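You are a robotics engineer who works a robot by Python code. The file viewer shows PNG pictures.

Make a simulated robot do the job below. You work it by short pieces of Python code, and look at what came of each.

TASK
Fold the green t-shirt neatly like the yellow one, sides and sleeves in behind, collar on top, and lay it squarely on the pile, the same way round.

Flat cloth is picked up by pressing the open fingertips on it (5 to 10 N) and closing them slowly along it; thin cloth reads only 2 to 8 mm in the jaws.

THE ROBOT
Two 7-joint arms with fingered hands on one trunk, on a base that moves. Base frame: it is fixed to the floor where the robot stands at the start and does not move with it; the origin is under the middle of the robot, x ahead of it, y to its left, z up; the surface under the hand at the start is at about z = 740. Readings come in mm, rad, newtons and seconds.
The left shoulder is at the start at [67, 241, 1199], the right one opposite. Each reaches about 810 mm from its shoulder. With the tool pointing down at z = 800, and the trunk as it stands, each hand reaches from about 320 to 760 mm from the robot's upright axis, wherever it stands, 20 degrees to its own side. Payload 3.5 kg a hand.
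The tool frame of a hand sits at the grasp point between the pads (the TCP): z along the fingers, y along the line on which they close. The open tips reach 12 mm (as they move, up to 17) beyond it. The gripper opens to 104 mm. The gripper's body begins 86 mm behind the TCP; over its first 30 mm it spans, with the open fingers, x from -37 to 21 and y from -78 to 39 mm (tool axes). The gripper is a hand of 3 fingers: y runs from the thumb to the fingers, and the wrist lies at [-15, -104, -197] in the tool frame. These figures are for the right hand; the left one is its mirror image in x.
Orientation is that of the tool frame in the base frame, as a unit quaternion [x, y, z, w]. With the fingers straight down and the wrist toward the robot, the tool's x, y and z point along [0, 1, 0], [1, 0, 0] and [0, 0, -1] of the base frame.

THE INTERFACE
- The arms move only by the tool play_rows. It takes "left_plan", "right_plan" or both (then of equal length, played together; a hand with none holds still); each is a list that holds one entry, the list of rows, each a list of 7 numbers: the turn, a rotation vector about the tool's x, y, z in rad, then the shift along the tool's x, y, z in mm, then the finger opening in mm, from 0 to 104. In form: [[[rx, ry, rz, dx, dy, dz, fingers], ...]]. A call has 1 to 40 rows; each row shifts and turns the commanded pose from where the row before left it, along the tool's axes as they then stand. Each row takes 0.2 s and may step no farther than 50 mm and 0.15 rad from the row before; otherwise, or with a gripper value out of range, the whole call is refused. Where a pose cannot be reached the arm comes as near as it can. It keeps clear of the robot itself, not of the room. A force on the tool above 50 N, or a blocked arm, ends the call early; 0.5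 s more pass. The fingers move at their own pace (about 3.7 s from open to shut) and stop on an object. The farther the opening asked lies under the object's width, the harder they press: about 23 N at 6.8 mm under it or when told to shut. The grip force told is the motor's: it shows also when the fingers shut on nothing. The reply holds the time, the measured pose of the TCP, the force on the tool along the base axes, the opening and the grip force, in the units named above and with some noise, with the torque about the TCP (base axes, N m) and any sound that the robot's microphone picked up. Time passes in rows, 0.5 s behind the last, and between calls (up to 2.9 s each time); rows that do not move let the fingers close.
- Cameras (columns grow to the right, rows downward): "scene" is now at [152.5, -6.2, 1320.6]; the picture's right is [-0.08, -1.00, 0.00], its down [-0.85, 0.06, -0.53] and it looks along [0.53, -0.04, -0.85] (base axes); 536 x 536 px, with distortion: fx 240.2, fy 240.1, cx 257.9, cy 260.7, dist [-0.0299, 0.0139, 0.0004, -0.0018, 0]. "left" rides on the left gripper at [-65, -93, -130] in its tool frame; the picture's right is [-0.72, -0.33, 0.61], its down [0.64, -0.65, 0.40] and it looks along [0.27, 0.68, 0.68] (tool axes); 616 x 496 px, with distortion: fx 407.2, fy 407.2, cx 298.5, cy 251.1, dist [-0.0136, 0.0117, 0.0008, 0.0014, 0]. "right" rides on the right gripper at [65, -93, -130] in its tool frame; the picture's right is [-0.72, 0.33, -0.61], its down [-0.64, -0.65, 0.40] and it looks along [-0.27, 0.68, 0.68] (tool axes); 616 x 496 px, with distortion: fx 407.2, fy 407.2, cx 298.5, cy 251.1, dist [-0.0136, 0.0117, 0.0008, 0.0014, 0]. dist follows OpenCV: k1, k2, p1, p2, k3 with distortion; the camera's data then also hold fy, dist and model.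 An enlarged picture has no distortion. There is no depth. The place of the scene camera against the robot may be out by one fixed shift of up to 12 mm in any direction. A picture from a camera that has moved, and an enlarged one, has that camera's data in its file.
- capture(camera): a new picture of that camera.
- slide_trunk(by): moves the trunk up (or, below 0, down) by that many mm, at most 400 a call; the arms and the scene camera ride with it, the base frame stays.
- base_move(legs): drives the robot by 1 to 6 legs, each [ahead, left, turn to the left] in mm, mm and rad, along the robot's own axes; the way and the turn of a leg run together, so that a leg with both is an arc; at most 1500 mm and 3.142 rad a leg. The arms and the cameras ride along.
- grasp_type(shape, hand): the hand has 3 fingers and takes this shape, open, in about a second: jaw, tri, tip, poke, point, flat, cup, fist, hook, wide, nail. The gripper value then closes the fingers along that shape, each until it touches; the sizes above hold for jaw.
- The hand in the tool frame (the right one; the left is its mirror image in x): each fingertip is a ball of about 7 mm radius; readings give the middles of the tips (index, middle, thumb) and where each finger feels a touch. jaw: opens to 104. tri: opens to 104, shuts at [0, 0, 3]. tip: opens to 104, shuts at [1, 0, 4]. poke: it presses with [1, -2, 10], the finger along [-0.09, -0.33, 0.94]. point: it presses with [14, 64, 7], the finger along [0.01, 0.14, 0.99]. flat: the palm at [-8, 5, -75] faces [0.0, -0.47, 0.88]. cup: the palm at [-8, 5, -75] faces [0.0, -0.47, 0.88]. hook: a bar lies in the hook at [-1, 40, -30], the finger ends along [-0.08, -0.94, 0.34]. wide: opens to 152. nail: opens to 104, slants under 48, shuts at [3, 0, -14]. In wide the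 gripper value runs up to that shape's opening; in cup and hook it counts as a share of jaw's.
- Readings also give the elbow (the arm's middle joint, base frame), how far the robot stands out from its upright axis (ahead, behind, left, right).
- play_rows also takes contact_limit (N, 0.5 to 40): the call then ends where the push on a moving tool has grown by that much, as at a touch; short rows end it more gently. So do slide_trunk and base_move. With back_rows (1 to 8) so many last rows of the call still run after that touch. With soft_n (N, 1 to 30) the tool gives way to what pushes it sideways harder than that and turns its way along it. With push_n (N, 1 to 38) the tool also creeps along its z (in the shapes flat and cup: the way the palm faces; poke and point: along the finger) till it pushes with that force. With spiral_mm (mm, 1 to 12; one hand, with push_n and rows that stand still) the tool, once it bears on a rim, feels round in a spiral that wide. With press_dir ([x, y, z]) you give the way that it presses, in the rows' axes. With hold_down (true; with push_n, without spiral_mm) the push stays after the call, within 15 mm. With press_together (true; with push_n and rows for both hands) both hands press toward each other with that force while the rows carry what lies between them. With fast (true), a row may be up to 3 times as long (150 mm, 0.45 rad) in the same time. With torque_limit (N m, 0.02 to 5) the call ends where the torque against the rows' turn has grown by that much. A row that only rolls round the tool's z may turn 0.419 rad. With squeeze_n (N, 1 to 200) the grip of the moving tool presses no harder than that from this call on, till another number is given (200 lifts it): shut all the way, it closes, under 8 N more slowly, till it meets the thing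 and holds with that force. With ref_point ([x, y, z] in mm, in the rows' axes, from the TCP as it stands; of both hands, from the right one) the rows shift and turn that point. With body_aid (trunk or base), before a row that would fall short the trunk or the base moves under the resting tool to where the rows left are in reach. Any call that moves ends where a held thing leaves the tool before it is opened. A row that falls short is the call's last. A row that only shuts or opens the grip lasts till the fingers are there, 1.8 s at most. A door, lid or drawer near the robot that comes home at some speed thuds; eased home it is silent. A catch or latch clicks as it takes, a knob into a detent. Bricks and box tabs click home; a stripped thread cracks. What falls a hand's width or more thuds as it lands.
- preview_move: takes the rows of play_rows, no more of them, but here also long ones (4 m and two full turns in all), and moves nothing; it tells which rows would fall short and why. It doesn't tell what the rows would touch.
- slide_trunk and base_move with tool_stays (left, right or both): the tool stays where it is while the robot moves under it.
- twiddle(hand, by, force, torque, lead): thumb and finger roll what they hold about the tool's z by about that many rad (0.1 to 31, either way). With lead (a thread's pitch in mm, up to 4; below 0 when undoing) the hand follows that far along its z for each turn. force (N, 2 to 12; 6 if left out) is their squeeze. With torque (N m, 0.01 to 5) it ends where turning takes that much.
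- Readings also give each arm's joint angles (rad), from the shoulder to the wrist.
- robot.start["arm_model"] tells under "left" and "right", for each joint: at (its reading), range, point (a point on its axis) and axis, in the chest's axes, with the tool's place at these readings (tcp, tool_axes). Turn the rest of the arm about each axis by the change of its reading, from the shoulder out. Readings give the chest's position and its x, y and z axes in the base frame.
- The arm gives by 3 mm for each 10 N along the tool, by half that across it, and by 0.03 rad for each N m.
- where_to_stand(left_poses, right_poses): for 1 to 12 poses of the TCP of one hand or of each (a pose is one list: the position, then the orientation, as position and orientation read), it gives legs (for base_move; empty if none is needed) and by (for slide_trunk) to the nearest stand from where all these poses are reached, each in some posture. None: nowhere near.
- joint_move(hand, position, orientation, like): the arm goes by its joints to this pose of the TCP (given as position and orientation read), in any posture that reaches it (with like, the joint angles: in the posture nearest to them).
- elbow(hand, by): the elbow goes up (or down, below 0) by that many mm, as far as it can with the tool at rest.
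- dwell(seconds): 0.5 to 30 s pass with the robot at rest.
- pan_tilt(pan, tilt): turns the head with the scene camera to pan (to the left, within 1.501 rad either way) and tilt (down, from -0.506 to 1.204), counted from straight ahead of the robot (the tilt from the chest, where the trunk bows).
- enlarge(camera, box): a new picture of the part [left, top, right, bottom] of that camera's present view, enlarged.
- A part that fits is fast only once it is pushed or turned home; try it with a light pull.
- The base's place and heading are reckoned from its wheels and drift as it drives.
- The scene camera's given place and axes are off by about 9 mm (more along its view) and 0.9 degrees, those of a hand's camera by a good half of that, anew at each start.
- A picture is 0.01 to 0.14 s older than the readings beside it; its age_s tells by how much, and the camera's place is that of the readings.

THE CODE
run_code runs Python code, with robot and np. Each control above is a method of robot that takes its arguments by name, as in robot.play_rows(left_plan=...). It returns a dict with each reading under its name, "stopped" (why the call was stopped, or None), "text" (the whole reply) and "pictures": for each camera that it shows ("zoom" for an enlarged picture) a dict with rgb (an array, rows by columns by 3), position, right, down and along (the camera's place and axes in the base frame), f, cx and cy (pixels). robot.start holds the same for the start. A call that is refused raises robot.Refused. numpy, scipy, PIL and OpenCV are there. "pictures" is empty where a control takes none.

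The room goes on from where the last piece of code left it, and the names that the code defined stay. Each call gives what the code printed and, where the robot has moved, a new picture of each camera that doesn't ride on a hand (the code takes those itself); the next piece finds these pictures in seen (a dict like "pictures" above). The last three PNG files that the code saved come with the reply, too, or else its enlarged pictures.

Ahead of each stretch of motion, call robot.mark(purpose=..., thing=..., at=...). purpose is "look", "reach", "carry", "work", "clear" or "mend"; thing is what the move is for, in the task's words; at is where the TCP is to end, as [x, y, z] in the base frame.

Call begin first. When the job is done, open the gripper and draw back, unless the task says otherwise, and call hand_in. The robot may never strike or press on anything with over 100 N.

Request:
begin()

```text
The code runs in /workdir/runs/start0.
time_s: 0.0
left_position: [438.4, 155.6, 1054.1]
left_orientation: [0.707, 0.707, 0.0, 0.0]
left_contact_force: [0.0, 0.0, 0.0]
left_ft_torque: [0.0, 0.0, 0.0]
left_finger_gap: 103.6
left_gripper_force: 0.2
left_shape: jaw
left_fingertips: [[-5.8, 58.3, 2.9], [10.3, 58.8, 4.4], [-0.9, -59.2, 1.7]]
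left_joint angles: [1.606, 0.81, -1.255, 2.335, 1.042, -1.724, 1.403]
left_elbow: [294.0, 440.0, 1186.0]
right_position: [404.0, -244.5, 957.9]
right_orientation: [0.707, 0.707, -0.001, -0.001]
right_contact_force: [0.0, 0.0, 0.0]
right_ft_torque: [0.0, 0.0, 0.0]
right_finger_gap: 103.6
right_gripper_force: 0.2
right_shape: jaw
right_fingertips: [[5.4, 57.5, 3.2], [-10.8, 59.2, 3.7], [-0.1, -59.2, 2.2]]
right_joint angles: [0.356, 0.372, -0.077, 2.501, 0.337, -2.011, 0.379]
right_elbow: [158.0, -348.0, 931.0]
trunk travel left (down, up): [-296.0, 458.0]
robot x, y, heading: [-3.7, -0.6, -0.001]
stands out: [520.0, 240.0, 510.0, 410.0]
chest position: [47.0, -0.0, 1201.9]
chest axes: [[0.9914, 0.0, -0.1307], [0.0, 1.0, 0.0], [0.1307, 0.0, 0.9914]]
head pan, tilt: [-0.077, 1.011]
at 0 s; pictures: scene
```

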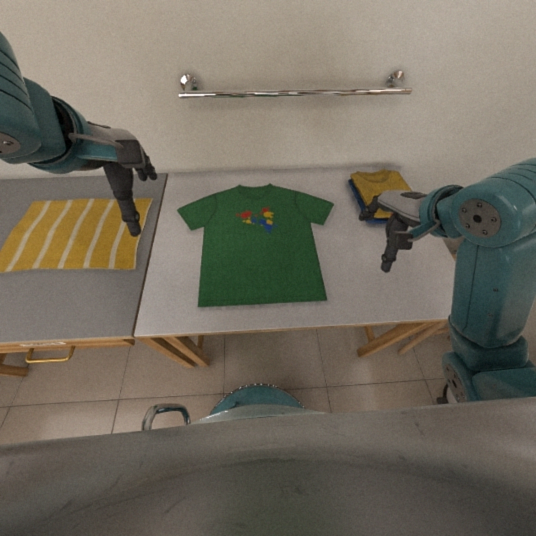

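```python
import numpy as np, cv2, json
from PIL import Image
print(robot.start.keys())
p=robot.start['pictures']['scene']
print({k:v for k,v in p.items() if k!='rgb'})
print(robot.start['arm_model'])
z1=robot.enlarge(camera='scene',box=[160,160,350,330])
z2=robot.enlarge(camera='scene',box=[330,150,430,250])
Image.fromarray(z1['pictures']['zoom']['rgb']).save('z1.png')
Image.fromarray(z2['pictures']['zoom']['rgb']).save('z2.png')
print({k:v for k,v in z1['pictures']['zoom'].items() if k!='rgb'}, z1['pictures']['zoom']['rgb'].shape)
print(z1['text'])
```

```text
dict_keys(['stopped', 'text', 'time_s', 'left_position', 'left_orientation', 'left_contact_force', 'left_ft_torque', 'left_finger_gap', 'left_gripper_force', 'left_shape', 'left_fingertips', 'left_joint angles', 'left_elbow', 'right_position', 'right_orientation', 'right_contact_force', 'right_ft_torque', 'right_finger_gap', 'right_gripper_force', 'right_shape', 'right_fingertips', 'right_joint angles', 'right_elbow', 'trunk travel left (down, up)', 'robot x, y, heading', 'stands out', 'chest position', 'chest axes', 'head pan, tilt', 'pictures', 'arm_model'])
{'position': array([ 152.5,   -6.2, 1320.6]), 'right': array([-0.0759, -0.9971,  0.    ]), 'down': array([-0.8451,  0.0643, -0.5307]), 'along': array([ 0.5292, -0.0403, -0.8475]), 'f': 240.2, 'cx': 257.9, 'cy': 260.7, 'fy': 240.1, 'dist': array([-0.0299,  0.0139,  0.0004, -0.0018,  0.    ]), 'model': 'radial', 'age_s': 0.015}
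{'left': {'at': [1.60623, 0.80983, -1.25524, 2.33612, 1.04179, -1.72386, 1.40324], 'range': [[-1.15192, 2.96706], [-0.40143, 2.56563], [-2.56563, 2.56563], [0.03491, 2.51327], [-2.86234, 2.86234], [-2.00713, 2.00713], [-3.00197, 3.00197]], 'point': [[20.0, 173.5, 0.0], [20.0, 240.5, 0.0], [82.4, 306.0, 2.2], [247.3, 440.1, 17.0], [276.0, 355.2, 44.1], [278.1, 170.7, 86.6], [316.6, 170.7, 47.4]], 'axis': [[0.0, -1.0, 0.0], [-0.0355, 0.0, 0.9994], [-0.6892, -0.7241, -0.0245], [0.2583, -0.214, -0.9421], [-0.0108, 0.9745, -0.2243], [-0.7036, -0.1668, -0.6907], [-0.7006, 0.0001, 0.7136]], 'slides': [False, False, False, False, False, False, False], 'tcp': [407.3, 155.6, -95.4], 'tool_axes': [[0.0001, 1.0, -0.0001], [0.9915, -0.0001, 0.13], [0.13, -0.0001, -0.9915]]}, 'right': {'at': [0.35675, 0.37193, -0.07714, 2.50175, 0.33772, -2.01079, 0.37839], 'range': [[-1.15192, 2.96706], [-0.40143, 2.56563], [-2.56563, 2.56563], [0.03491, 2.51327], [-2.86234, 2.86234], [-2.00713, 2.00713], [-3.00197, 3.00197]], 'point': [[20.0, -173.5, 0.0], [20.0, -240.5, 0.0], [49.4, -273.4, -79.0], [145.2, -348.1, -254.0], [199.5, -322.9, -182.1], [256.8, -259.6, -13.1], [295.3, -259.6, -52.4]], 'axis': [[0.0, -1.0, 0.0], [-0.937, 0.0, -0.3492], [0.3253, -0.3634, -0.873], [-0.0544, -0.9289, 0.3664], [0.3026, 0.3344, 0.8925], [0.2639, -0.9292, 0.2586], [0.6997, -0.0001, -0.7144]], 'slides': [False, False, False, False, False, False, False], 'tcp': [385.8, -244.5, -195.3], 'tool_axes': [[0.0, 1.0, -0.0002], [0.9917, 0.0, 0.1289], [0.1289, -0.0002, -0.9917]]}}
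{'position': array([ 152.5,   -6.2, 1320.6]), 'right': array([-0.0759, -0.9971,  0.    ]), 'down': array([-0.8451,  0.0643, -0.5307]), 'along': array([ 0.5292, -0.0403, -0.8475]), 'f': 671.8, 'cx': 275.2, 'cy': 312.6, 'age_s': 0.015} (536, 536, 3)
2.80 times; it has an f, cx and cy of its own
at 0 s; pictures: z1.png, z2.png
```

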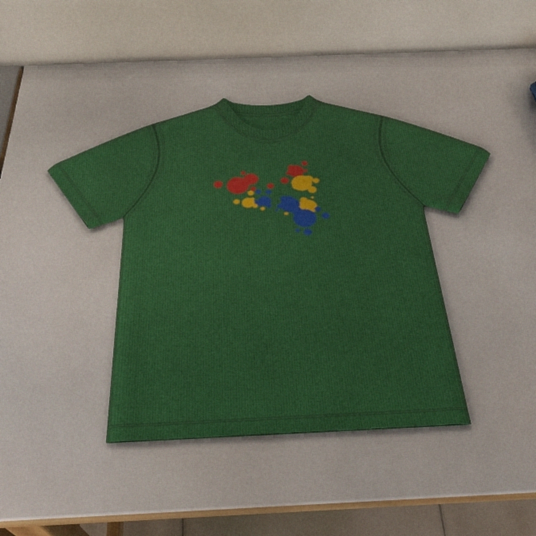

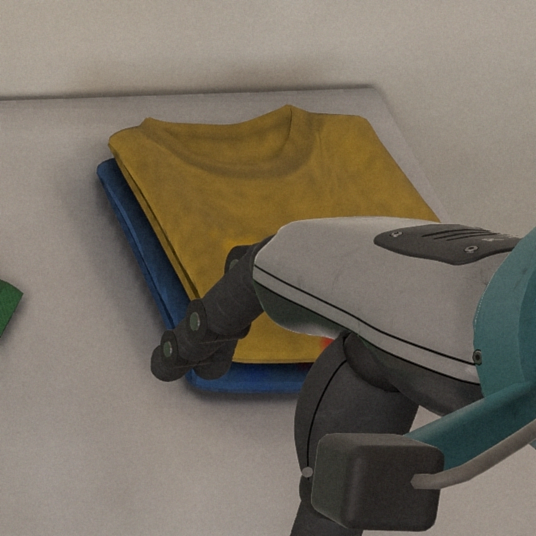

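```python
from scipy.spatial.transform import Rotation as Rot
def proj(p,P):
    P=np.asarray(P,float); d=P-np.array(p['position'])
    x=d@np.array(p['right']); y=d@np.array(p['down']); z=d@np.array(p['along'])
    x=x/z;y=y/z
    if 'dist' in p:
        k1,k2,p1,p2,k3=p['dist']; r2=x*x+y*y; c=1+k1*r2+k2*r2*r2+k3*r2**3
        x,y=x*c+2*p1*x*y+p2*(r2+2*x*x), y*c+p1*(r2+2*y*y)+2*p2*x*y
    u=p['f']*x+p['cx']; v=p.get('fy',p['f'])*y+p['cy']
    return np.stack([np.where(z>1,u,-1e4),np.where(z>1,v,-1e4)],-1)
def ray(p,u,v):
    K=np.array([[p['f'],0,p['cx']],[0,p.get('fy',p['f']),p['cy']],[0,0,1.]])
    xy=cv2.undistortPoints(np.array([[[u,v]]],float),K,np.array(p.get('dist',np.zeros(5)),float))[0,0]
    d=xy[0]*np.array(p['right'])+xy[1]*np.array(p['down'])+np.array(p['along'])
    return d/np.linalg.norm(d)
def hit(p,u,v,z=740):
    d=ray(p,u,v);o=np.array(p['position']);return o+d*(z-o[2])/d[2]
def top(p,x0,x1,y0,y1,z=740,s=1.0,name='top.png',grid=50):
    xs=np.arange(x1,x0,-1/s);ys=np.arange(y1,y0,-1/s)
    X,Y=np.meshgrid(xs,ys,indexing='ij')
    uv=proj(p,np.stack([X,Y,np.full_like(X,z)],-1)).astype(np.float32)
    im=cv2.remap(np.ascontiguousarray(p['rgb']),uv[...,0],uv[...,1],cv2.INTER_CUBIC)
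    raw=im.copy()
    if grid:
        ov=im.copy()
        for x in range(int(np.ceil(x0/grid))*grid,int(x1)+1,grid):
            r=int(round((x1-x)*s));cv2.line(ov,(0,r),(im.shape[1],r),(255,255,255),1)
        for y in range(int(np.ceil(y0/grid))*grid,int(y1)+1,grid):
            c=int(round((y1-y)*s));cv2.line(ov,(c,0),(c,im.shape[0]),(255,255,255),1)
        im=cv2.addWeighted(im,0.75,ov,0.25,0)
        for x in range(int(np.ceil(x0/grid))*grid,int(x1)+1,grid):
            r=int(round((x1-x)*s));cv2.putText(im,str(x),(2,r-2),0,0.4,(255,255,0),1)
        for y in range(int(np.ceil(y0/grid))*grid,int(y1)+1,grid):
            c=int(round((y1-y)*s));cv2.putText(im,str(y),(c+2,12),0,0.4,(255,255,0),1)
    if name: Image.fromarray(im).save(name)
    return raw
top(p,300,950,-700,450,name='top.png')
L=robot.capture(camera='left')['pictures']['left'];R=robot.capture(camera='right')['pictures']['right']
Image.fromarray(L['rgb']).save('l.png');Image.fromarray(R['rgb']).save('r.png')
q=z1['pictures']['zoom']
for n,uv in dict(hemL=(107,443),hemR=(471,424),pitL=(123,219),pitR=(427,208),slL1=(48,168),slL2=(90,228),slR1=(490,152),slR2=(457,214),shL=(154,124),shR=(383,117),cL=(224,98),cR=(309,95)).items(): print(n,hit(q,*uv).round())
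q=z2['pictures']['zoom']
for n,uv in dict(a=(108,138),b=(363,117),c=(150,119),d=(290,105),e=(235,362),f=(310,362),g=(441,222)).items(): print(n,hit(q,*uv,z=770).round())
```

```text
hemL [387. 129. 740.]
hemR [ 380. -205.  740.]
pitL [651. 126. 740.]
pitR [ 641. -215.  740.]
slL1 [736. 218. 740.]
slL2 [641. 162. 740.]
slR1 [ 722. -308.  740.]
slR2 [ 630. -247.  740.]
shL [801.  95. 740.]
shR [ 792. -190.  740.]
cL [842.   7. 740.]
cR [ 839. -102.  740.]
a [ 828. -384.  770.]
b [ 837. -564.  770.]
c [ 846. -418.  770.]
d [ 853. -519.  770.]
e [ 626. -402.  770.]
f [ 623. -446.  770.]
g [ 732. -573.  770.]
at 0 s; pictures: top.png, l.png, r.png
```

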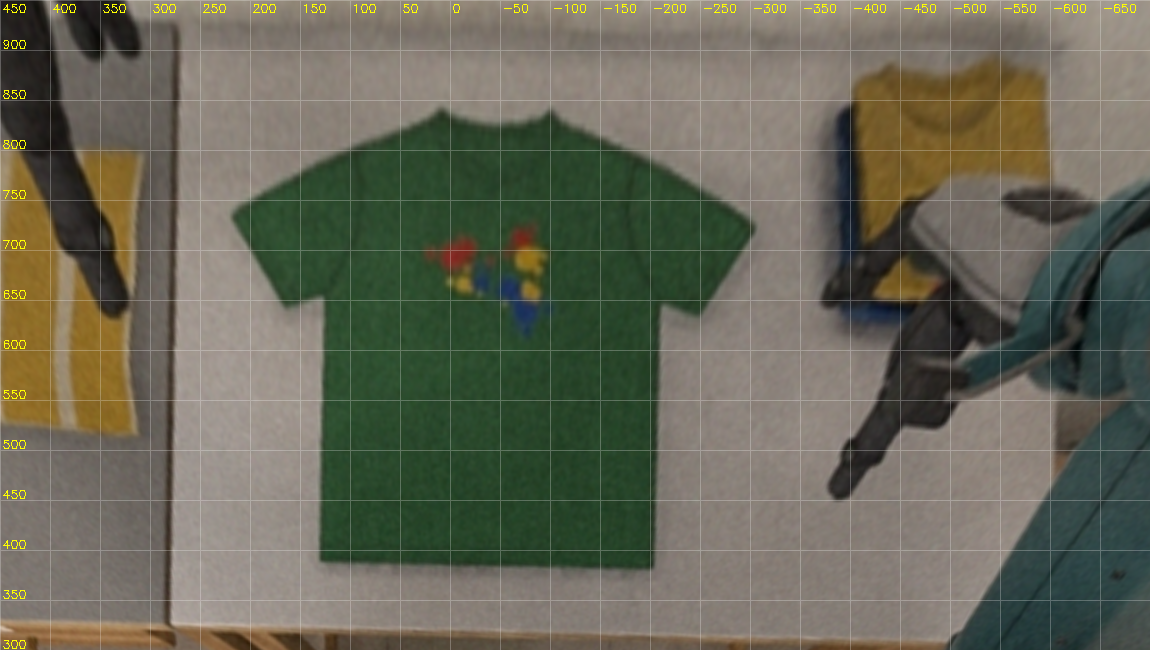

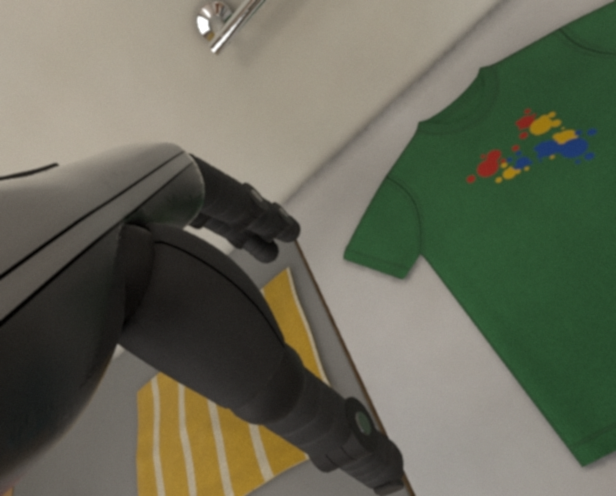

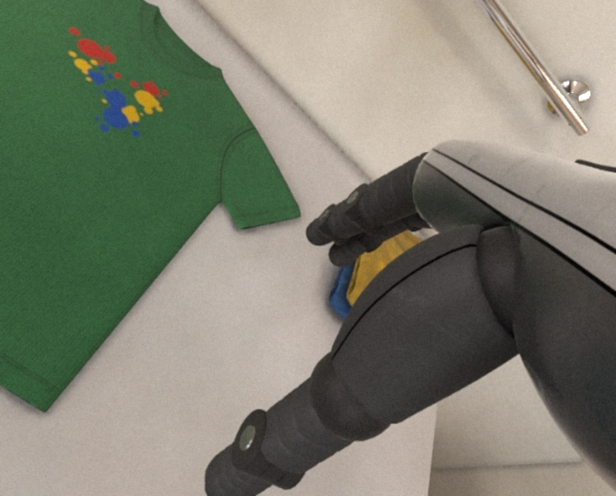

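```python
def tri(obs):
    A=np.zeros((3,3));b=np.zeros(3)
    for pp,u,v in obs:
        d=ray(pp,u,v);M=np.eye(3)-np.outer(d,d);A+=M;b+=M@np.array(pp['position'])
    X=np.linalg.solve(A,b)
    return X.round(1),[ (proj(pp,X)-[u,v]).round(1) for pp,u,v in obs]
print('rail L end',tri([(p,179,96),(L,214,52)]))
print('rail R end',tri([(p,411,91),(R,584,131)]))
print('mount L',tri([(p,188,81),(L,213,21)]))
print('mount R',tri([(p,396,77),(R,568,93)]))
q=z1['pictures']['zoom']
print('hemL',tri([(q,107,443),(L,583,465)]))
print('hemR',tri([(q,471,424),(R,47,412)]))
print('slL',tri([(q,48,168),(L,344,258)]))
print('slR',tri([(q,490,152),(R,300,216)]))
print('cL',tri([(q,224,98),(L,419,123),(R,155,5)]))
print('cR',tri([(q,309,95),(L,481,68),(R,221,68)]))
a=robot.enlarge(camera='scene',box=[340,160,415,235])['pictures']['zoom']
b=robot.enlarge(camera='right',box=[310,215,430,335])['pictures']['zoom']
c=robot.enlarge(camera='right',box=[130,0,330,240])['pictures']['zoom']
for n,i in zip('abc',(a,b,c)): Image.fromarray(i['rgb']).resize((i['rgb'].shape[1]*3//2,i['rgb'].shape[0]*3//2),Image.LANCZOS).save(n+'.png')
```

```text
rail L end (array([ 855.3,  142.7, 1022.3]), [array([1.3, 1.4]), array([-3.5, -0.6])])
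rail R end (array([ 833.9, -461. , 1028.4]), [array([-2.3,  0.6]), array([4.2, 2.5])])
mount L (array([ 934.,  124., 1024.]), [array([1.7, 2.1]), array([-4.7, -1. ])])
mount R (array([ 906. , -443.2, 1031.9]), [array([-3.5,  1.4]), array([6.7, 2.9])])
hemL (array([384.9, 126.7, 746.8]), [array([ 1.1, -0.6]), array([-0.6,  1.1])])
hemR (array([ 371.3, -198.6,  760.3]), [array([0.9, 0.9]), array([ 0.2, -1.8])])
slL (array([659.7, 188.8, 815.7]), [array([-0.1,  0. ]), array([ 0. , -0.1])])
slR (array([ 696.7, -293.4,  759.4]), [array([-2.4,  4.1]), array([ 3.9, -1.3])])
cL (array([801.1,   7.9, 765.5]), [array([-1.1,  5.8]), array([-0. ,  0.5]), array([ 5.3, -2.9])])
cR (array([803.3, -96.3, 763.4]), [array([-0.7,  4.6]), array([-0.6,  0. ]), array([ 3.3, -1.8])])
at 0 s; pictures: a.png, b.png, c.png
```

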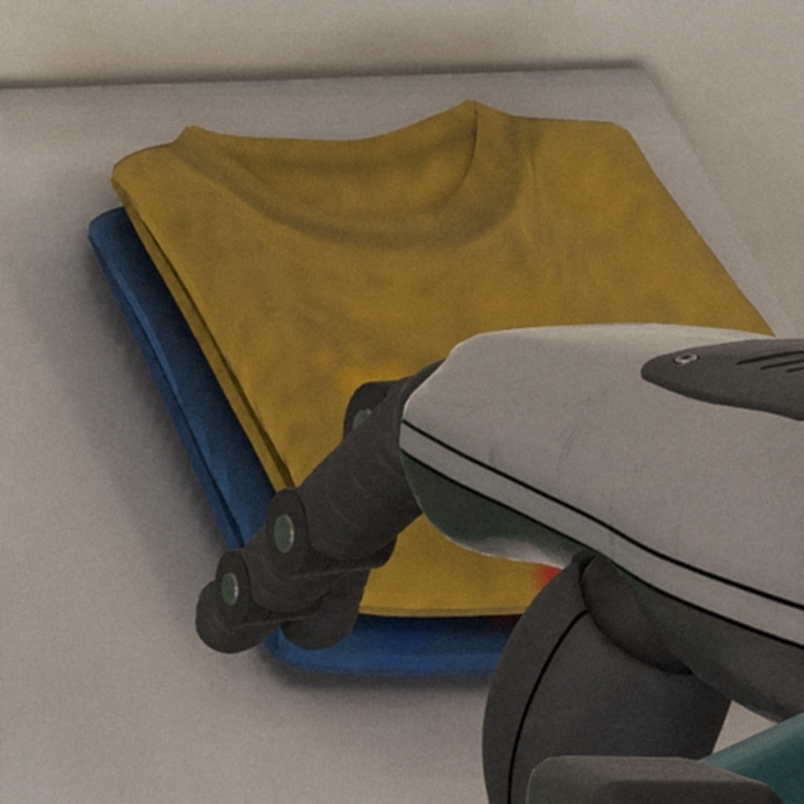

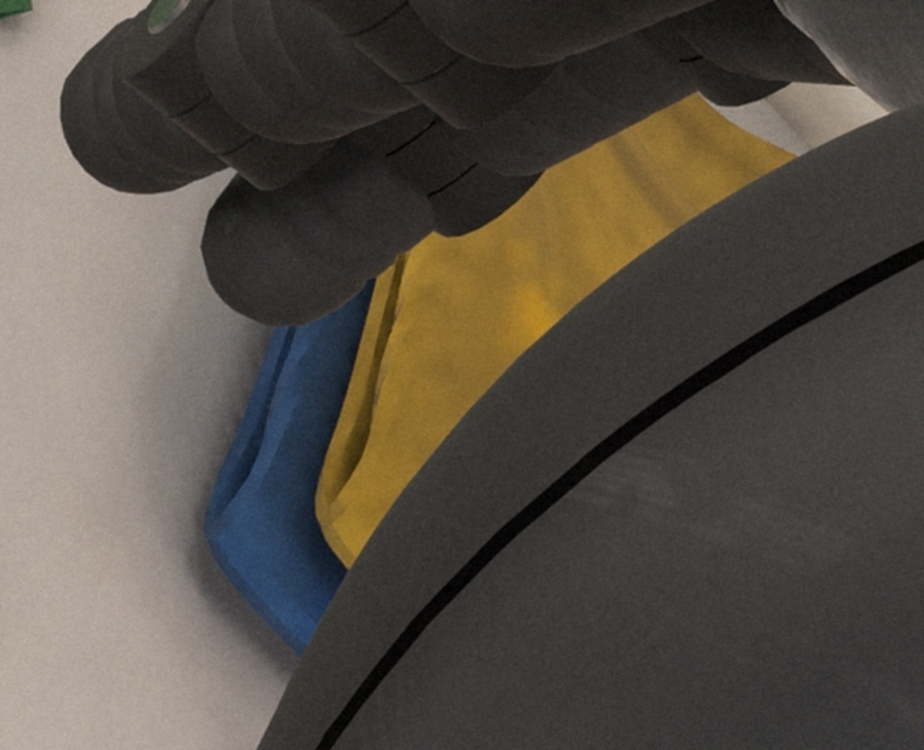

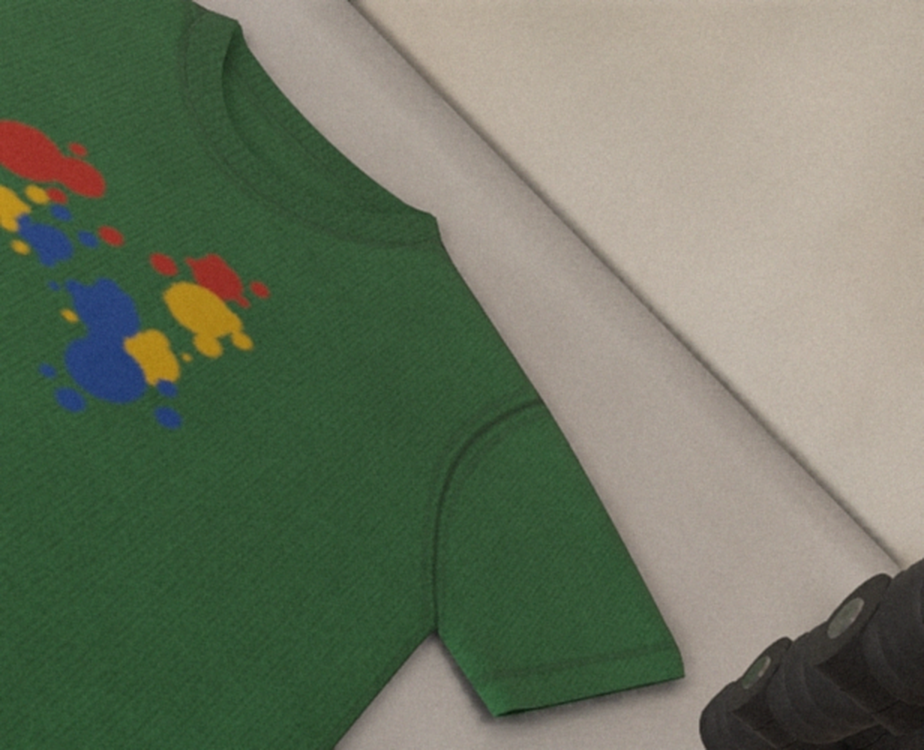

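```python
def gmask(rgb):
    f=cv2.GaussianBlur(rgb,(0,0),1.0).astype(float)
    return ((f[...,1]>f[...,0]*1.2)&(f[...,1]>f[...,2]*1.15)).astype(np.uint8)
def outline(raw,x1,y1,s):
    m=gmask(raw); m=cv2.morphologyEx(m,cv2.MORPH_OPEN,np.ones((3,3),np.uint8))
    cs,_=cv2.findContours(m,cv2.RETR_EXTERNAL,cv2.CHAIN_APPROX_NONE); c=max(cs,key=cv2.contourArea)
    ap=cv2.approxPolyDP(c,3*s,True)[:,0]
    return np.stack([x1-ap[:,1]/s,y1-ap[:,0]/s],1)
ims=[]
for cam in (q,L,R):
    raw=top(cam,300,950,-400,300,z=744,name=None); ims.append(raw); print(outline(raw,950,300,1).tolist())
Image.fromarray(np.hstack(ims)).save('top.png')
tl=robot.enlarge(camera='scene',box=[90,155,180,245])['pictures']['zoom']
tr=robot.enlarge(camera='scene',box=[345,190,435,280])['pictures']['zoom']
out=[]
for h,t in (('left',tl),('right',tr)):
    im=t['rgb'].copy(); s=robot.start; Rm=Rot.from_quat(s[h+'_orientation']).as_matrix()
    for f in s[h+'_fingertips']:
        P=np.array(s[h+'_position'])+Rm@np.array(f); uv=proj(t,P); print(h,P.round(1),uv.round(1))
        r=7*t['f']/((P-t['position'])@t['along'])
        cv2.circle(im,tuple(int(round(x)) for x in uv),int(r),(255,0,0),1)
    out.append(im)
Image.fromarray(np.hstack(out)).save('tips.png')
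```

```text
[[731.0, 214.0], [720.0, 212.0], [638.0, 162.0], [650.0, 129.0], [647.0, 124.0], [387.0, 128.0], [381.0, -202.0], [637.0, -209.0], [641.0, -214.0], [629.0, -247.0], [712.0, -302.0], [724.0, -298.0], [771.0, -223.0], [817.0, -119.0], [832.0, -102.0], [821.0, -77.0], [818.0, -53.0], [822.0, -18.0], [834.0, 5.0], [820.0, 28.0], [782.0, 127.0]]
[[753.0, -243.0], [775.0, -203.0], [812.0, -115.0], [822.0, -106.0], [813.0, -86.0], [809.0, -51.0], [813.0, -21.0], [825.0, 3.0], [812.0, 20.0], [778.0, 112.0], [727.0, 204.0], [716.0, 206.0], [636.0, 159.0], [633.0, 152.0], [645.0, 124.0], [640.0, 119.0], [386.0, 126.0], [384.0, 96.0]]
[[819.0, 17.0], [808.0, 26.0], [808.0, 34.0], [641.0, 80.0], [372.0, -163.0], [373.0, -197.0], [629.0, -201.0], [633.0, -207.0], [621.0, -238.0], [709.0, -293.0], [721.0, -281.0], [774.0, -185.0], [804.0, -108.0], [818.0, -92.0], [806.0, -63.0], [804.0, -25.0], [811.0, 4.0]]
left [ 496.7  149.8 1051.2] [360.7 148. ]
left [ 497.2  165.9 1049.7] [306.3 153.9]
left [ 379.2  154.7 1052.4] [259.8 467. ]
right [ 461.5 -239.1  954.5] [ 93.4 184.5]
right [ 463.2 -255.3  954. ] [136.8 179.1]
right [ 344.8 -244.6  955.9] [230.1 471.4]
at 0 s; pictures: tips.png
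```

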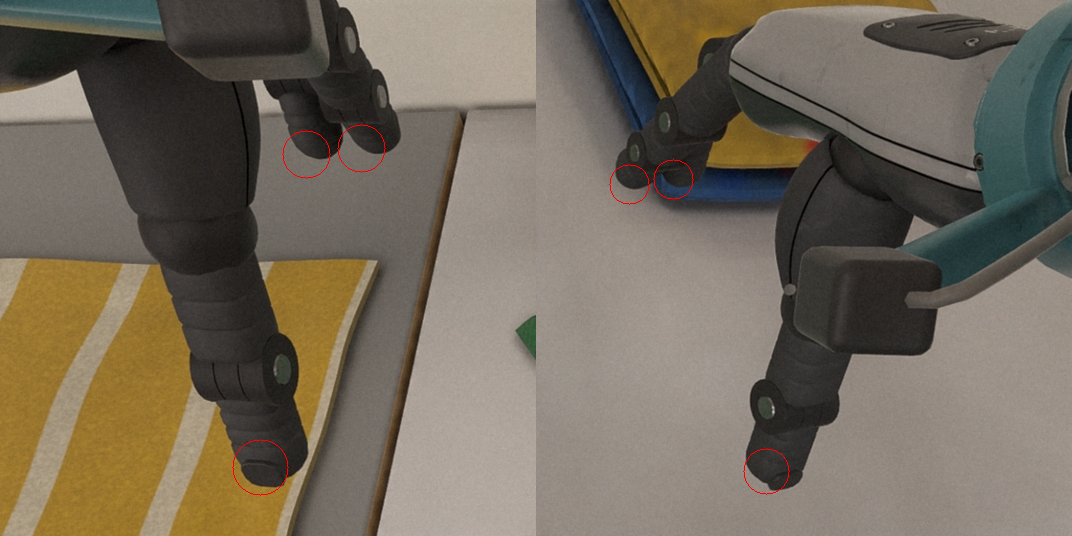

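```python
from scipy.optimize import least_squares
def corr(pp,c):
    M=np.stack([pp['right'],pp['down'],pp['along']],1)
    M2=M@Rot.from_rotvec(c[:3]).as_matrix()
    o=dict(pp);o['right'],o['down'],o['along']=M2.T;o['position']=np.array(pp['position'])+M@c[3:6];return o
# dense matches between top views
sift=cv2.SIFT_create(contrastThreshold=0.015)
S=2.0
tv=[top(c,300,950,-400,300,z=744,s=S,name=None,grid=0) for c in (q,L,R)]
pts={'hemL':{0:(387,128),1:(386,126)},'hemR':{0:(381,-202),2:(373,-197)}}
obs=[]  # (point id, cam id, u, v)
cams=[q,L,R]
man=[[(0,107,443),(1,583,465)],[(0,471,424),(2,47,412)],[(0,48,168),(1,344,258)],[(0,490,152),(2,300,216)],[(0,224,98),(1,419,123),(2,155,5)],[(0,309,95),(1,481,68),(2,221,68)],[(0,123,219),(1,422,254)],[(0,427,208),(2,221,202)],[(0,90,228),(1,404,279)],[(0,457,214),(2,238,229)]]
def blobs(im):
    f=im.astype(float);m=((f[...,0]>f[...,1]*1.8)&(f[...,0]>80)).astype(np.uint8)
    n,l,st,ce=cv2.connectedComponentsWithStats(m);i=np.argsort(-st[1:,4])[0]+1;r=ce[i]
    m=((f[...,2]>f[...,1]*1.3)&(f[...,2]>60)).astype(np.uint8);m[:, 1200:]=0
    n,l,st,ce=cv2.connectedComponentsWithStats(m);i=np.argsort(-st[1:,4])[0]+1;return r,ce[i]
bl=[blobs(t) for t in tv]
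for k in range(2):
    man.append([(j,*proj(cams[j],[950-bl[j][k][1]/S,300-bl[j][k][0]/S,744])) for j in range(3)])
    print([(950-bl[j][k][1]/S,300-bl[j][k][0]/S) for j in range(3)])
tipobs=[(tl,[496.7,149.8,1051.2],(375,130)),(tl,[497.2,165.9,1049.7],(318,135)),(tl,[379.2,154.7,1052.4],(274,456)),(tr,[461.5,-239.1,954.5],(97,170)),(tr,[463.2,-255.3,954],(140,166)),(tr,[344.8,-244.6,955.9],(240,464))]
def res(x):
    c=x[:18].reshape(3,6);z=x[18];P=x[19:].reshape(-1,2);r=[]
    cc=[corr(cams[j],c[j]) for j in range(3)]
    for i,ob in enumerate(man):
        for j,u,v in ob: r+=list((proj(cc[j],[*P[i],z])-[u,v])/1.0)
    for t,X,uv in tipobs: r+=list((proj(corr(t,c[0]),X)-uv)/5)
    r+=list(c[0,:3]/0.009)+list(c[0,3:]/7)+list(c[1:,:3].ravel()/0.005)+list(c[1:,3:].ravel()/3)+[(z-744)/3]
    return np.array(r)
x0=np.r_[np.zeros(18),744,np.array([hit(cams[o[0][0]],*o[0][1:],z=744)[:2] for o in man]).ravel()]
sol=least_squares(res,x0,loss='soft_l1');x=sol.x
CAL=dict(zip(['scene','left','right'],x[:18].reshape(3,6)));print({k:v.round(4) for k,v in CAL.items()},x[18],np.abs(sol.fun).max(),sol.fun.std())
print(x[19:].reshape(-1,2).round(1))
cs,cl,cr=corr(p,CAL['scene']),corr(L,CAL['left']),corr(R,CAL['right'])
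print('rail',tri([(cs,179,96),(cl,214,52)]),tri([(cs,411,91),(cr,584,131)]))
print('mount',tri([(cs,188,81),(cl,213,21)]),tri([(cs,396,77),(cr,568,93)]))
for n,uv in dict(tNL=(135,336),tFL=(168,173),tFR=(399,166),tN=(440,320)).items(): print(n,hit(cs,*uv).round())
ca=corr(a,CAL['scene'])
for zz in (760,775,790):
  print(zz,[hit(ca,u/1.5,v/1.5,zz)[:2].round().tolist() for u,v in [(112,172),(190,126),(472,101),(622,124),(772,334),(360,612),(520,612),(295,490)]])
print(robot.where_to_stand(left_poses=[[770,95,745,.707,.707,0,0]],right_poses=[[765,-185,745,.707,.707,0,0]]))
```

```text
[(np.float64(690.8839285714286), np.float64(-7.841945288753777)), (np.float64(684.4185039370079), np.float64(-12.07854330708659)), (np.float64(679.289463220676), np.float64(0.29005964214712776))]
[(np.float64(644.0501536742106), np.float64(-68.04414640961164)), (np.float64(637.8587676360496), np.float64(-71.29585372876477)), (np.float64(633.8694148169502), np.float64(-60.10219083309312))]
{'scene': array([-1.7200e-02,  3.9000e-03, -4.2000e-03, -4.7637e+00, -3.4061e+00,
       -1.2790e+00]), 'left': array([-8.8000e-03, -3.5000e-03, -6.0000e-04, -1.2642e+00,  4.3791e+00,
       -4.5287e+00]), 'right': array([-0.01  ,  0.0029,  0.0045, -0.0536,  0.4665,  0.3873])} 743.2811980795155 1.9978057605315491 0.6328637559696133
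[[ 378.   131. ]
 [ 371.7 -201.8]
 [ 715.4  216.3]
 [ 705.1 -300. ]
 [ 818.9   11. ]
 [ 818.3  -97.2]
 [ 635.7  126.8]
 [ 628.2 -209.3]
 [ 624.6  162.5]
 [ 616.1 -241.4]
 [ 678.2   -5.2]
 [ 632.4  -64.9]]
rail (array([ 834.7,  145.6, 1023.7]), [array([-0.1, -0.1]), array([ 0.2, -0. ])]) (array([ 826.4, -458.9, 1024.9]), [array([ 0.1, -0. ]), array([-0.2, -0. ])])
mount (array([ 913.7,  128.1, 1023.7]), [array([0.4, 0.4]), array([-0.9, -0.1])]) (array([ 901.4, -443.3, 1026.9]), [array([-1. ,  0.3]), array([1.8, 0.9])])
tNL [317. 278. 740.]
tFL [902. 268. 740.]
tFR [ 888. -600.  740.]
tN [ 299. -476.  740.]
760 [[822.0, -383.0], [844.0, -416.0], [850.0, -517.0], [835.0, -565.0], [731.0, -574.0], [626.0, -403.0], [622.0, -451.0], [675.0, -399.0]]
775 [[805.0, -373.0], [825.0, -405.0], [831.0, -504.0], [817.0, -550.0], [716.0, -559.0], [613.0, -392.0], [610.0, -439.0], [661.0, -388.0]]
790 [[787.0, -362.0], [807.0, -394.0], [813.0, -490.0], [799.0, -535.0], [701.0, -544.0], [601.0, -382.0], [597.0, -427.0], [648.0, -378.0]]
{'stopped': None, 'text': 'legs: [[150.0, 0.0, 0.0]]\nby: -100.0', 'legs': [[150.0, 0.0, 0.0]], 'by': -100.0, 'pictures': {}}
at 0 s; pictures: scene
```

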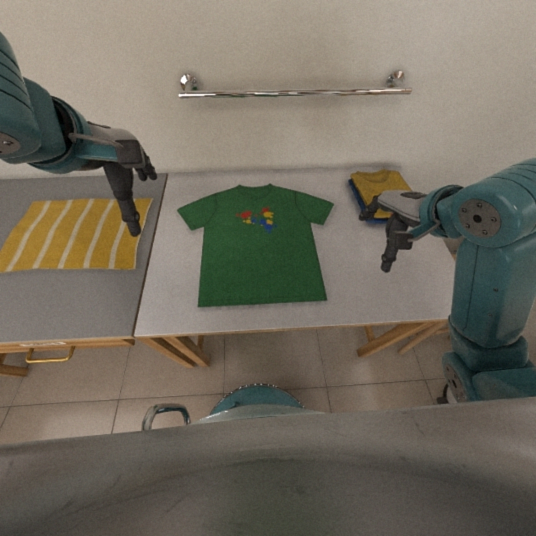

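```python
a1=robot.enlarge(camera='right',box=[0,350,100,440])['pictures']['zoom']
a2=robot.enlarge(camera='left',box=[330,210,435,295])['pictures']['zoom']
a3=robot.enlarge(camera='left',box=[400,55,510,145])['pictures']['zoom']
a4=robot.enlarge(camera='scene',box=[185,255,265,335])['pictures']['zoom']
for n,i in zip('abc',(a1,a2,a3)): print(i['rgb'].shape)
g=lambda i:(255*(cv2.resize(i['rgb'],(616,520))/255.)**0.7).astype(np.uint8)
Image.fromarray(np.vstack([np.hstack([g(a1),g(a2)]),np.hstack([g(a3),g(a4)])])).save('a.png')
```

```text
(500, 616, 3)
(500, 616, 3)
(500, 616, 3)
at 0 s; pictures: a.png
```

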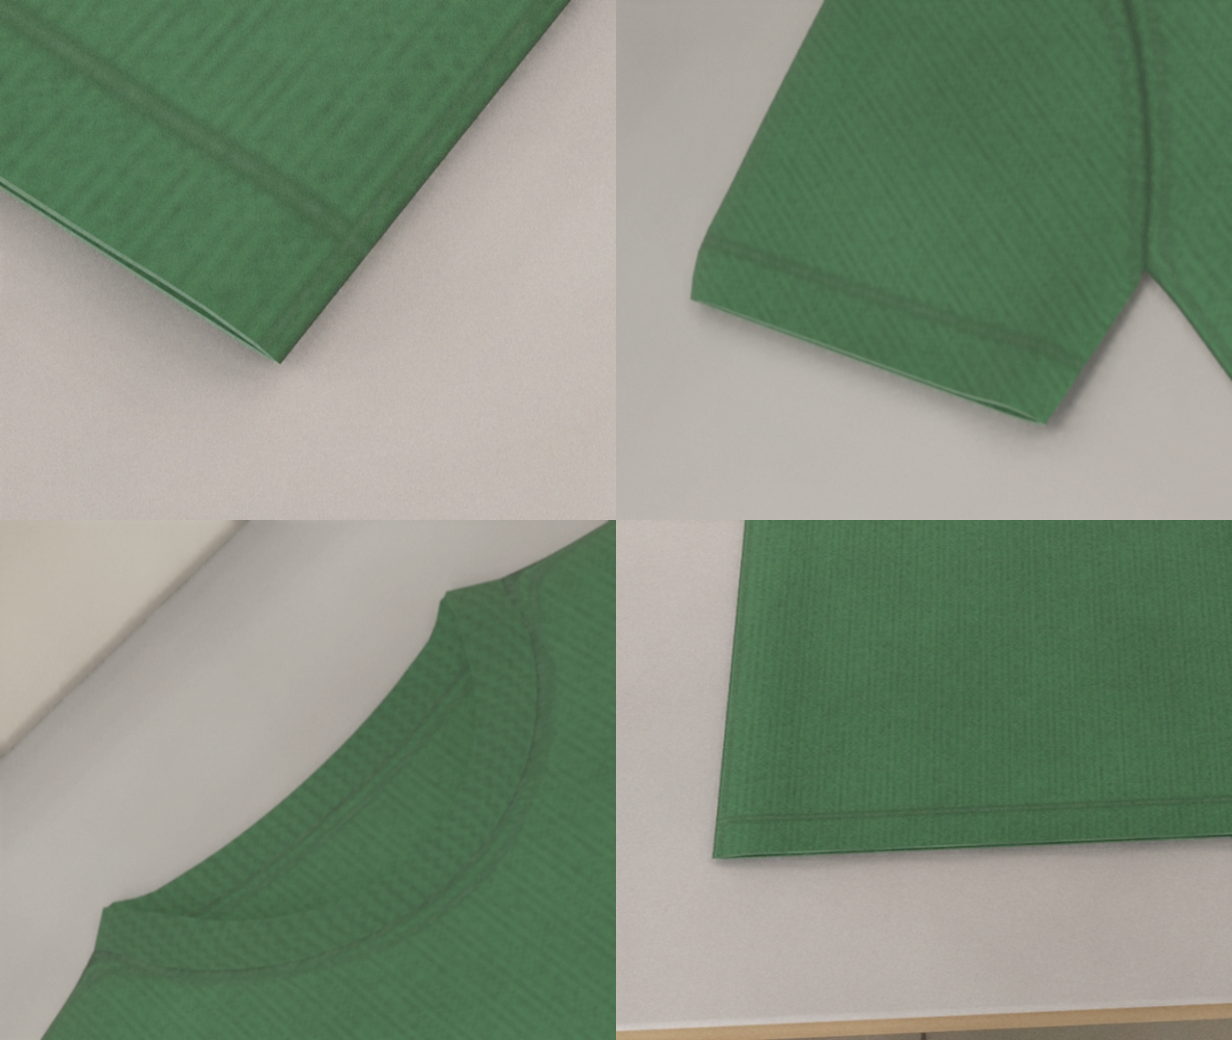

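```python
AM=robot.start['arm_model']
def fk(h,qq):
    m=AM[h];Rm=np.eye(3);t=np.zeros(3);pts=[];axs=[]
    for i in range(7):
        P=np.array(m['point'][i]);a=np.array(m['axis'][i]);a=a/np.linalg.norm(a)
        pts.append(Rm@P+t);axs.append(Rm@a)
        Ri=Rot.from_rotvec(a*(qq[i]-m['at'][i])).as_matrix()
        t=t+Rm@(P-Ri@P);Rm=Rm@Ri
    return Rm@np.array(m['tcp'])+t,Rm@np.array(m['tool_axes']).T,np.array(pts),np.array(axs)
s0=robot.start
Cc=np.array(s0['chest axes']).T;Cp=np.array(s0['chest position'])
for h in('left','right'):
    P,Rm,pts,_=fk(h,s0[h+'_joint angles']);print(Cc@P+Cp,(Cc@Rm).round(2),(pts@Cc.T+Cp).round())
def ori(yaw,pitch=0,roll=0):
    # yaw: heading of tool y (deg, to the left); pitch: fingers swing toward tool y; roll: about tool y
    R0=np.array([[0,1,0],[1,0,0],[0,0,-1.]])
    return Rot.from_euler('z',yaw,degrees=True).as_matrix()@R0@Rot.from_euler('x',-pitch,degrees=True).as_matrix()@Rot.from_euler('y',roll,degrees=True).as_matrix()
print(ori(0,30).round(2), ori(-90,0,20).round(2))
def pose(P,M): return [*map(float,P),*map(float,Rot.from_matrix(M).as_quat())]
for nm,uv,zz in [('footL',(207,364),0),('footR',(360,354),0),('base',(258,384),200),('base',(258,384),300),('legL top',(140,340),700),('legR top',(445,322),700),('footLL',(25,372),0)]: print(nm,hit(cs,*uv,z=zz).round())
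for ry in (90,-90):
  for rl in (0,15,30):
    lp=[pose([785,50,748],ori(-90,0,rl)),pose([785,-128,748],ori(-90,0,rl)),pose([785,-125,920],ori(-90,0,30)),pose([785,50,920],ori(-90,0,30))]
    rp=[pose([395,y,z],ori(ry)) for y,z in((50,748),(-128,748),(-125,920),(50,920))]
    print(ry,rl,robot.where_to_stand(left_poses=lp,right_poses=rp)['text'])
e=robot.enlarge(camera='scene',box=[110,290,330,480])
```

```text
[ 438.56514583  155.81601725 1054.05833815] [[-0.  1. -0.]
 [ 1.  0. -0.]
 [-0. -0. -1.]] [[  67.  174. 1199.]
 [  67.  240. 1199.]
 [ 129.  306. 1193.]
 [ 294.  440. 1186.]
 [ 326.  355. 1210.]
 [ 334.  171. 1251.]
 [ 367.  171. 1208.]]
[ 403.86037619 -244.74425828  957.45376318] [[ 0.  1. -0.]
 [ 1. -0. -0.]
 [-0. -0. -1.]] [[  67. -174. 1199.]
 [  67. -240. 1199.]
 [  86. -273. 1117.]
 [ 158. -348.  931.]
 [ 221. -323.  995.]
 [ 300. -260. 1155.]
 [ 333. -260. 1111.]]
[[ 0.    0.87  0.5 ]
 [ 1.    0.    0.  ]
 [ 0.    0.5  -0.87]] [[ 0.94  0.    0.34]
 [ 0.   -1.    0.  ]
 [ 0.34  0.   -0.94]]
footL [352. 237.   0.]
footR [ 339. -563.    0.]
base [228. -14. 200.]
base [221. -13. 300.]
legL top [317. 282. 700.]
legR top [ 303. -519.  700.]
footLL [ 379. 1152.    0.]
90 0 legs: [[75.0, 75.0, 0.0], [0.0, 0.0, -0.524]]
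by: -200.0
90 15 legs: [[75.0, 75.0, 0.0], [0.0, 0.0, -0.524]]
by: -200.0
90 30 legs: [[75.0, 75.0, 0.0], [0.0, 0.0, -0.524]]
by: -200.0
-90 0 legs: None
by: None
-90 15 legs: None
by: None
-90 30 legs: [[75.0, 225.0, 0.0], [0.0, 0.0, -0.524]]
by: -200.0
at 0 s; pictures: scene, 023_zoom.png
```

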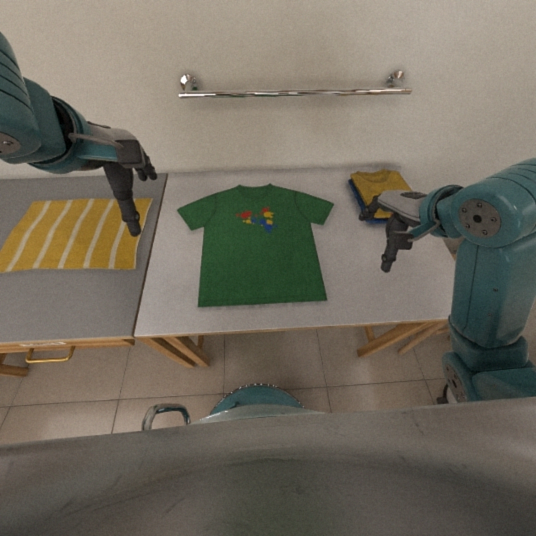

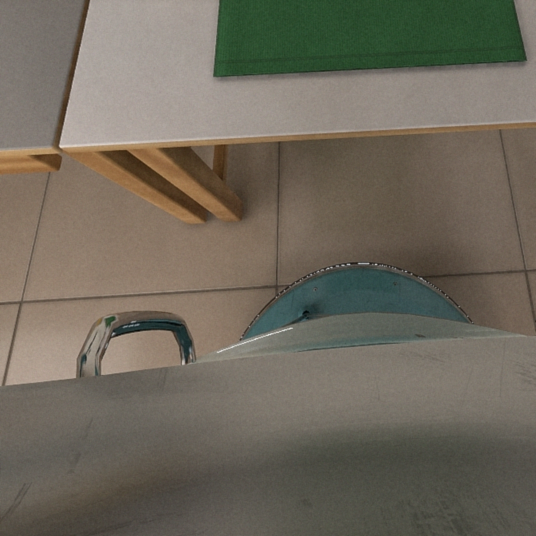

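```python
def ik(h,P,M,Cp,Cc,q0,w=0.02):
    m=AM[h];lo,hi=np.array(m['range']).T
    Pc=Cc.T@(np.array(P)-Cp);Mc=Cc.T@M;mid=(lo+hi)/2;hw=(hi-lo)/2
    def f(qq):
        p_,R_,_,_=fk(h,qq)
        return np.r_[(p_-Pc)/5,Rot.from_matrix(R_@Mc.T).as_rotvec()/0.02,w*(qq-q0),0.3*((qq-mid)/hw)**4]
    s=least_squares(f,np.clip(q0,lo+1e-3,hi-1e-3),bounds=(lo,hi),max_nfev=60)
    p_,R_,pts,_=fk(h,s.x)
    return s.x,np.linalg.norm(p_-Pc),np.degrees(np.linalg.norm(Rot.from_matrix(R_@Mc.T).as_rotvec())),pts@Cc.T+Cp,np.min(np.minimum(s.x-lo,hi-s.x))
def chest(bx,by,hd,z,cx=47,pit=7.5):
    Rz=Rot.from_euler('z',hd,degrees=True).as_matrix()
    return np.array([bx,by,0])+Rz@[cx,0,z],Rz@Rot.from_euler('y',pit,degrees=True).as_matrix()
for rl in (0,10,20):
  for yl in (-90,):
    rp=[pose([785,50,748],ori(90,0,-rl)),pose([785,-128,748],ori(90,0,-rl)),pose([785,-125,920],ori(90,0,-30)),pose([785,50,920],ori(90,0,-30))]
    lp=[pose([395,y,z],ori(yl)) for y,z in((50,748),(-128,748),(-125,920),(50,920))]
    print(rl,robot.where_to_stand(left_poses=lp,right_poses=rp)['text'])
np.set_printoptions(suppress=True,linewidth=170)
for st in [(75,-150,30,1000,47,7.5),(75,-150,30,1000,110,20),(120,-180,35,1050,90,15)]:
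    cp,cc=chest(*st);print(st)
    qq=np.array(s0['right_joint angles'])
    for P,M in [([785,50,748],ori(90)),([785,-125,920],ori(90,0,-30)),([785,-128,748],ori(90)),([785,50,920],ori(90,0,-30))]:
        qq,e1,e2,pts,mg=ik('right',P,M,cp,cc,qq);print(' R',qq.round(2),round(e1),round(e2),round(mg,2),pts[3].round(),pts[5].round())
    qq=np.array(s0['left_joint angles'])
    for y,z in((50,748),(-125,920),(-128,748),(50,920)):
        qq,e1,e2,pts,mg=ik('left',[395,y,z],ori(-90),cp,cc,qq);print(' L',qq.round(2),round(e1),round(e2),round(mg,2),pts[3].round(),pts[5].round())
```

```text
0 legs: [[150.0, -225.0, 0.0], [0.0, 0.0, 1.047]]
by: -100.0
10 legs: [[75.0, -150.0, 0.0], [0.0, 0.0, 0.524]]
by: -200.0
20 legs: [[75.0, -150.0, 0.0], [0.0, 0.0, 0.524]]
by: -200.0
(75, -150, 30, 1000, 47, 7.5)
 R [ 1.53  0.12 -0.62  0.2   1.21 -1.2  -1.15] 17 3 0.16 [ 523. -191.  970.] [773. -66. 945.]
 R [ 1.52  0.93 -0.94  1.48  1.39 -1.23 -0.76] 0 0 0.78 [ 539. -424.  977.] [ 699. -229. 1098.]
 R [ 1.39  0.69 -1.02  0.79  1.72 -1.31 -1.08] 0 0 0.69 [ 548. -354.  936.] [ 800. -232.  945.]
 R [ 1.72  0.45 -1.21  1.04  1.31 -1.1  -0.65] 0 0 0.85 [ 552. -276. 1013.] [ 699.  -54. 1098.]
 L [ 1.39  0.48 -1.36  1.8   1.8  -1.25 -0.86] 0 0 0.71 [189. 325. 918.] [410. 154. 945.]
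 L [ 1.84  0.01 -1.31  1.68  1.98 -1.22 -0.4 ] 0 0 0.41 [ 284.  219. 1045.] [ 410.  -21. 1117.]
 L [ 1.44  0.03 -1.49  1.75  1.59 -1.09 -0.45] 0 0 0.43 [276. 221. 921.] [410. -24. 945.]
 L [ 1.75  0.43 -1.24  1.73  2.12 -1.43 -0.72] 0 0 0.58 [ 208.  322. 1021.] [ 410.  154. 1117.]
(75, -150, 30, 1000, 110, 20)
 R [ 1.54  0.37 -0.76  0.87  1.31 -1.32 -0.79] 0 0 0.69 [ 590. -235.  904.] [800. -54. 945.]
 R [ 1.54  1.05 -0.7   1.77  1.37 -1.33 -0.63] 0 0 0.68 [ 573. -432.  953.] [ 699. -229. 1098.]
 R [ 1.47  0.95 -0.99  1.28  1.75 -1.24 -0.86] 0 0 0.76 [ 580. -404.  922.] [ 800. -232.  945.]
 R [ 1.93  0.64 -1.23  1.45  1.27 -1.15 -0.41] 0 0 0.86 [ 609. -303. 1006.] [ 699.  -54. 1098.]
 L [ 1.59  0.53 -1.38  2.06  1.71 -1.19 -0.66] 0 0 0.45 [229. 365. 910.] [410. 154. 945.]
 L [ 2.09 -0.02 -1.29  1.86  1.93 -1.14 -0.18] 0 0 0.39 [ 338.  242. 1053.] [ 410.  -21. 1117.]
 L [ 1.65  0.   -1.53  1.94  1.46 -1.07 -0.2 ] 0 0 0.4 [333. 244. 915.] [410. -24. 945.]
 L [ 1.94  0.47 -1.16  1.98  2.09 -1.38 -0.51] 0 0 0.53 [ 253.  360. 1011.] [ 410.  154. 1117.]
(120, -180, 35, 1050, 90, 15)
 R [ 1.26  0.42 -0.67  1.05  1.19 -1.26 -0.69] 0 0 0.75 [ 613. -260.  910.] [800. -54. 945.]
 R [ 1.18  1.16 -0.58  1.98  1.25 -1.24 -0.47] 0 0 0.53 [ 603. -465.  982.] [ 699. -229. 1098.]
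 R [ 1.1   1.02 -0.82  1.46  1.63 -1.12 -0.76] 0 0 0.88 [ 606. -434.  942.] [ 800. -232.  945.]
 R [ 1.66  0.7  -1.15  1.63  1.07 -1.17 -0.24] 0 0 0.83 [ 649. -317. 1015.] [ 699.  -54. 1098.]
 L [ 1.39  0.56 -1.41  2.01  1.67 -1.2  -0.85] 0 0 0.51 [195. 333. 934.] [410. 154. 945.]
 L [ 1.89  0.05 -1.36  2.01  1.85 -1.1  -0.23] 0 0 0.45 [ 326.  242. 1067.] [ 410.  -21. 1117.]
 L [ 1.38  0.07 -1.55  1.98  1.36 -1.12 -0.35] 0 0 0.48 [298. 231. 913.] [410. -24. 945.]
 L [ 1.77  0.54 -1.25  2.04  2.05 -1.34 -0.67] 0 0 0.48 [ 220.  344. 1037.] [ 410.  154. 1117.]
at 0 s; pictures: scene
```

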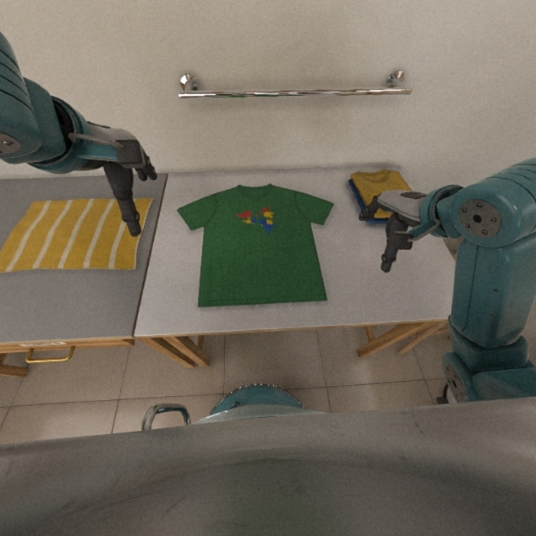

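```python
from scipy.spatial.transform import Slerp
from scipy.interpolate import PchipInterpolator
ST=dict(robot.start)
def upd(r,show=True):
    for k,v in r.items():
        if k not in('pictures',): ST[k]=v
    if show:
        print('stopped:',r.get('stopped'),'t',r.get('time_s'))
        for h in('left','right'):
            print(h,r[h+'_position'],'F',r[h+'_contact_force'],'gap',r[h+'_finger_gap'],'grip',r[h+'_gripper_force'],'tips',r[h+'_fingertips'],'q',r[h+'_joint angles'],'elb',r[h+'_elbow'])
    return r
def cur(h): return np.array(ST[h+'_position'],float),Rot.from_quat(ST[h+'_orientation']).as_matrix()
GRIP={'left':104,'right':104}
def path(h,wps,smooth=True,start=None):
    # wps: list of (P,M,grip,nrows); gives poses per row
    P0,M0=start if start else cur(h)
    T=np.r_[0,np.cumsum([w[3] for w in wps])];Ps=np.array([P0]+[w[0] for w in wps],float);G=[GRIP[h]]+[w[2] for w in wps]
    t=np.arange(1,T[-1]+1)
    Pi=PchipInterpolator(T,Ps)(t) if smooth else np.stack([np.interp(t,T,Ps[:,k]) for k in range(3)],1)
    Mi=Slerp(T,Rot.from_matrix([M0]+[w[1] for w in wps]))(t).as_matrix()
    return (P0,M0),list(zip(Pi,Mi,np.interp(t,T,G)))
def rows(pt):
    (P,M),ps=pt;out=[]
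    for P2,M2,g in ps:
        out.append([*map(float,Rot.from_matrix(M.T@M2).as_rotvec()),*map(float,M.T@(P2-P)),float(g)]);P,M=P2,M2
    return out
def plans(l=None,r=None,smooth=True):
    kw={}
    if l: kw['left_plan']=[rows(path('left',l,smooth))]
    if r: kw['right_plan']=[rows(path('right',r,smooth))]
    return kw
def prev(l=None,r=None,smooth=True):
    kw=plans(l,r,smooth)
    for k,v in kw.items():
        v=np.array(v[0]);print(k,len(v),'max step',np.linalg.norm(v[:,3:6],axis=1).max().round(1),np.linalg.norm(v[:,:3],axis=1).max().round(3))
    print(robot.preview_move(**kw)['text'])
def go(l=None,r=None,smooth=True,**k):
    res_=robot.play_rows(**plans(l,r,smooth),**k)
    if l: GRIP['left']=l[-1][2]
    if r: GRIP['right']=r[-1][2]
    return upd(res_)
def cap(c): return corr(robot.capture(camera=c)['pictures'][c],CAL[c])
def zoom(c,box): return corr(robot.enlarge(camera=c,box=[int(b) for b in box])['pictures']['zoom'],CAL[c])
def save(im,n,gam=0.8):
    im=im['rgb'] if isinstance(im,dict) else im
    Image.fromarray((255*(im/255.)**gam).astype(np.uint8)).save(n)
cq=corr(q,CAL['scene'])
raw=top(cq,300,900,-400,300,z=743,s=1.5,name='top.png');print(outline(raw,900,300,1.5).round().tolist())
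l1=[([375,40,1010],ori(-125),44,16)];r1=[([576,-171,1030],ori(55,0,-25),44,16)]
prev(l1,r1)
```

```text
[[716.0, 215.0], [705.0, 212.0], [626.0, 164.0], [638.0, 129.0], [634.0, 126.0], [379.0, 131.0], [373.0, -200.0], [625.0, -205.0], [631.0, -208.0], [619.0, -239.0], [621.0, -245.0], [705.0, -298.0], [713.0, -291.0], [757.0, -218.0], [802.0, -114.0], [816.0, -97.0], [805.0, -73.0], [803.0, -39.0], [808.0, -7.0], [818.0, 9.0], [804.0, 30.0], [767.0, 127.0]]
left_plan 16 max step 8.7 0.136
right_plan 16 max step 12.5 0.065
every row is in reach
left fingertips at the last pose, as now bent (base frame): [[337.0, -4.0, 1006.0], [350.0, -15.0, 1005.0], [409.0, 88.0, 1007.0]]
right fingertips at the last pose, as now bent (base frame): [[606.0, -121.0, 1025.0], [619.0, -129.0, 1031.0], [543.0, -220.0, 1028.0]]
at 0 s; pictures: scene, top.png
```

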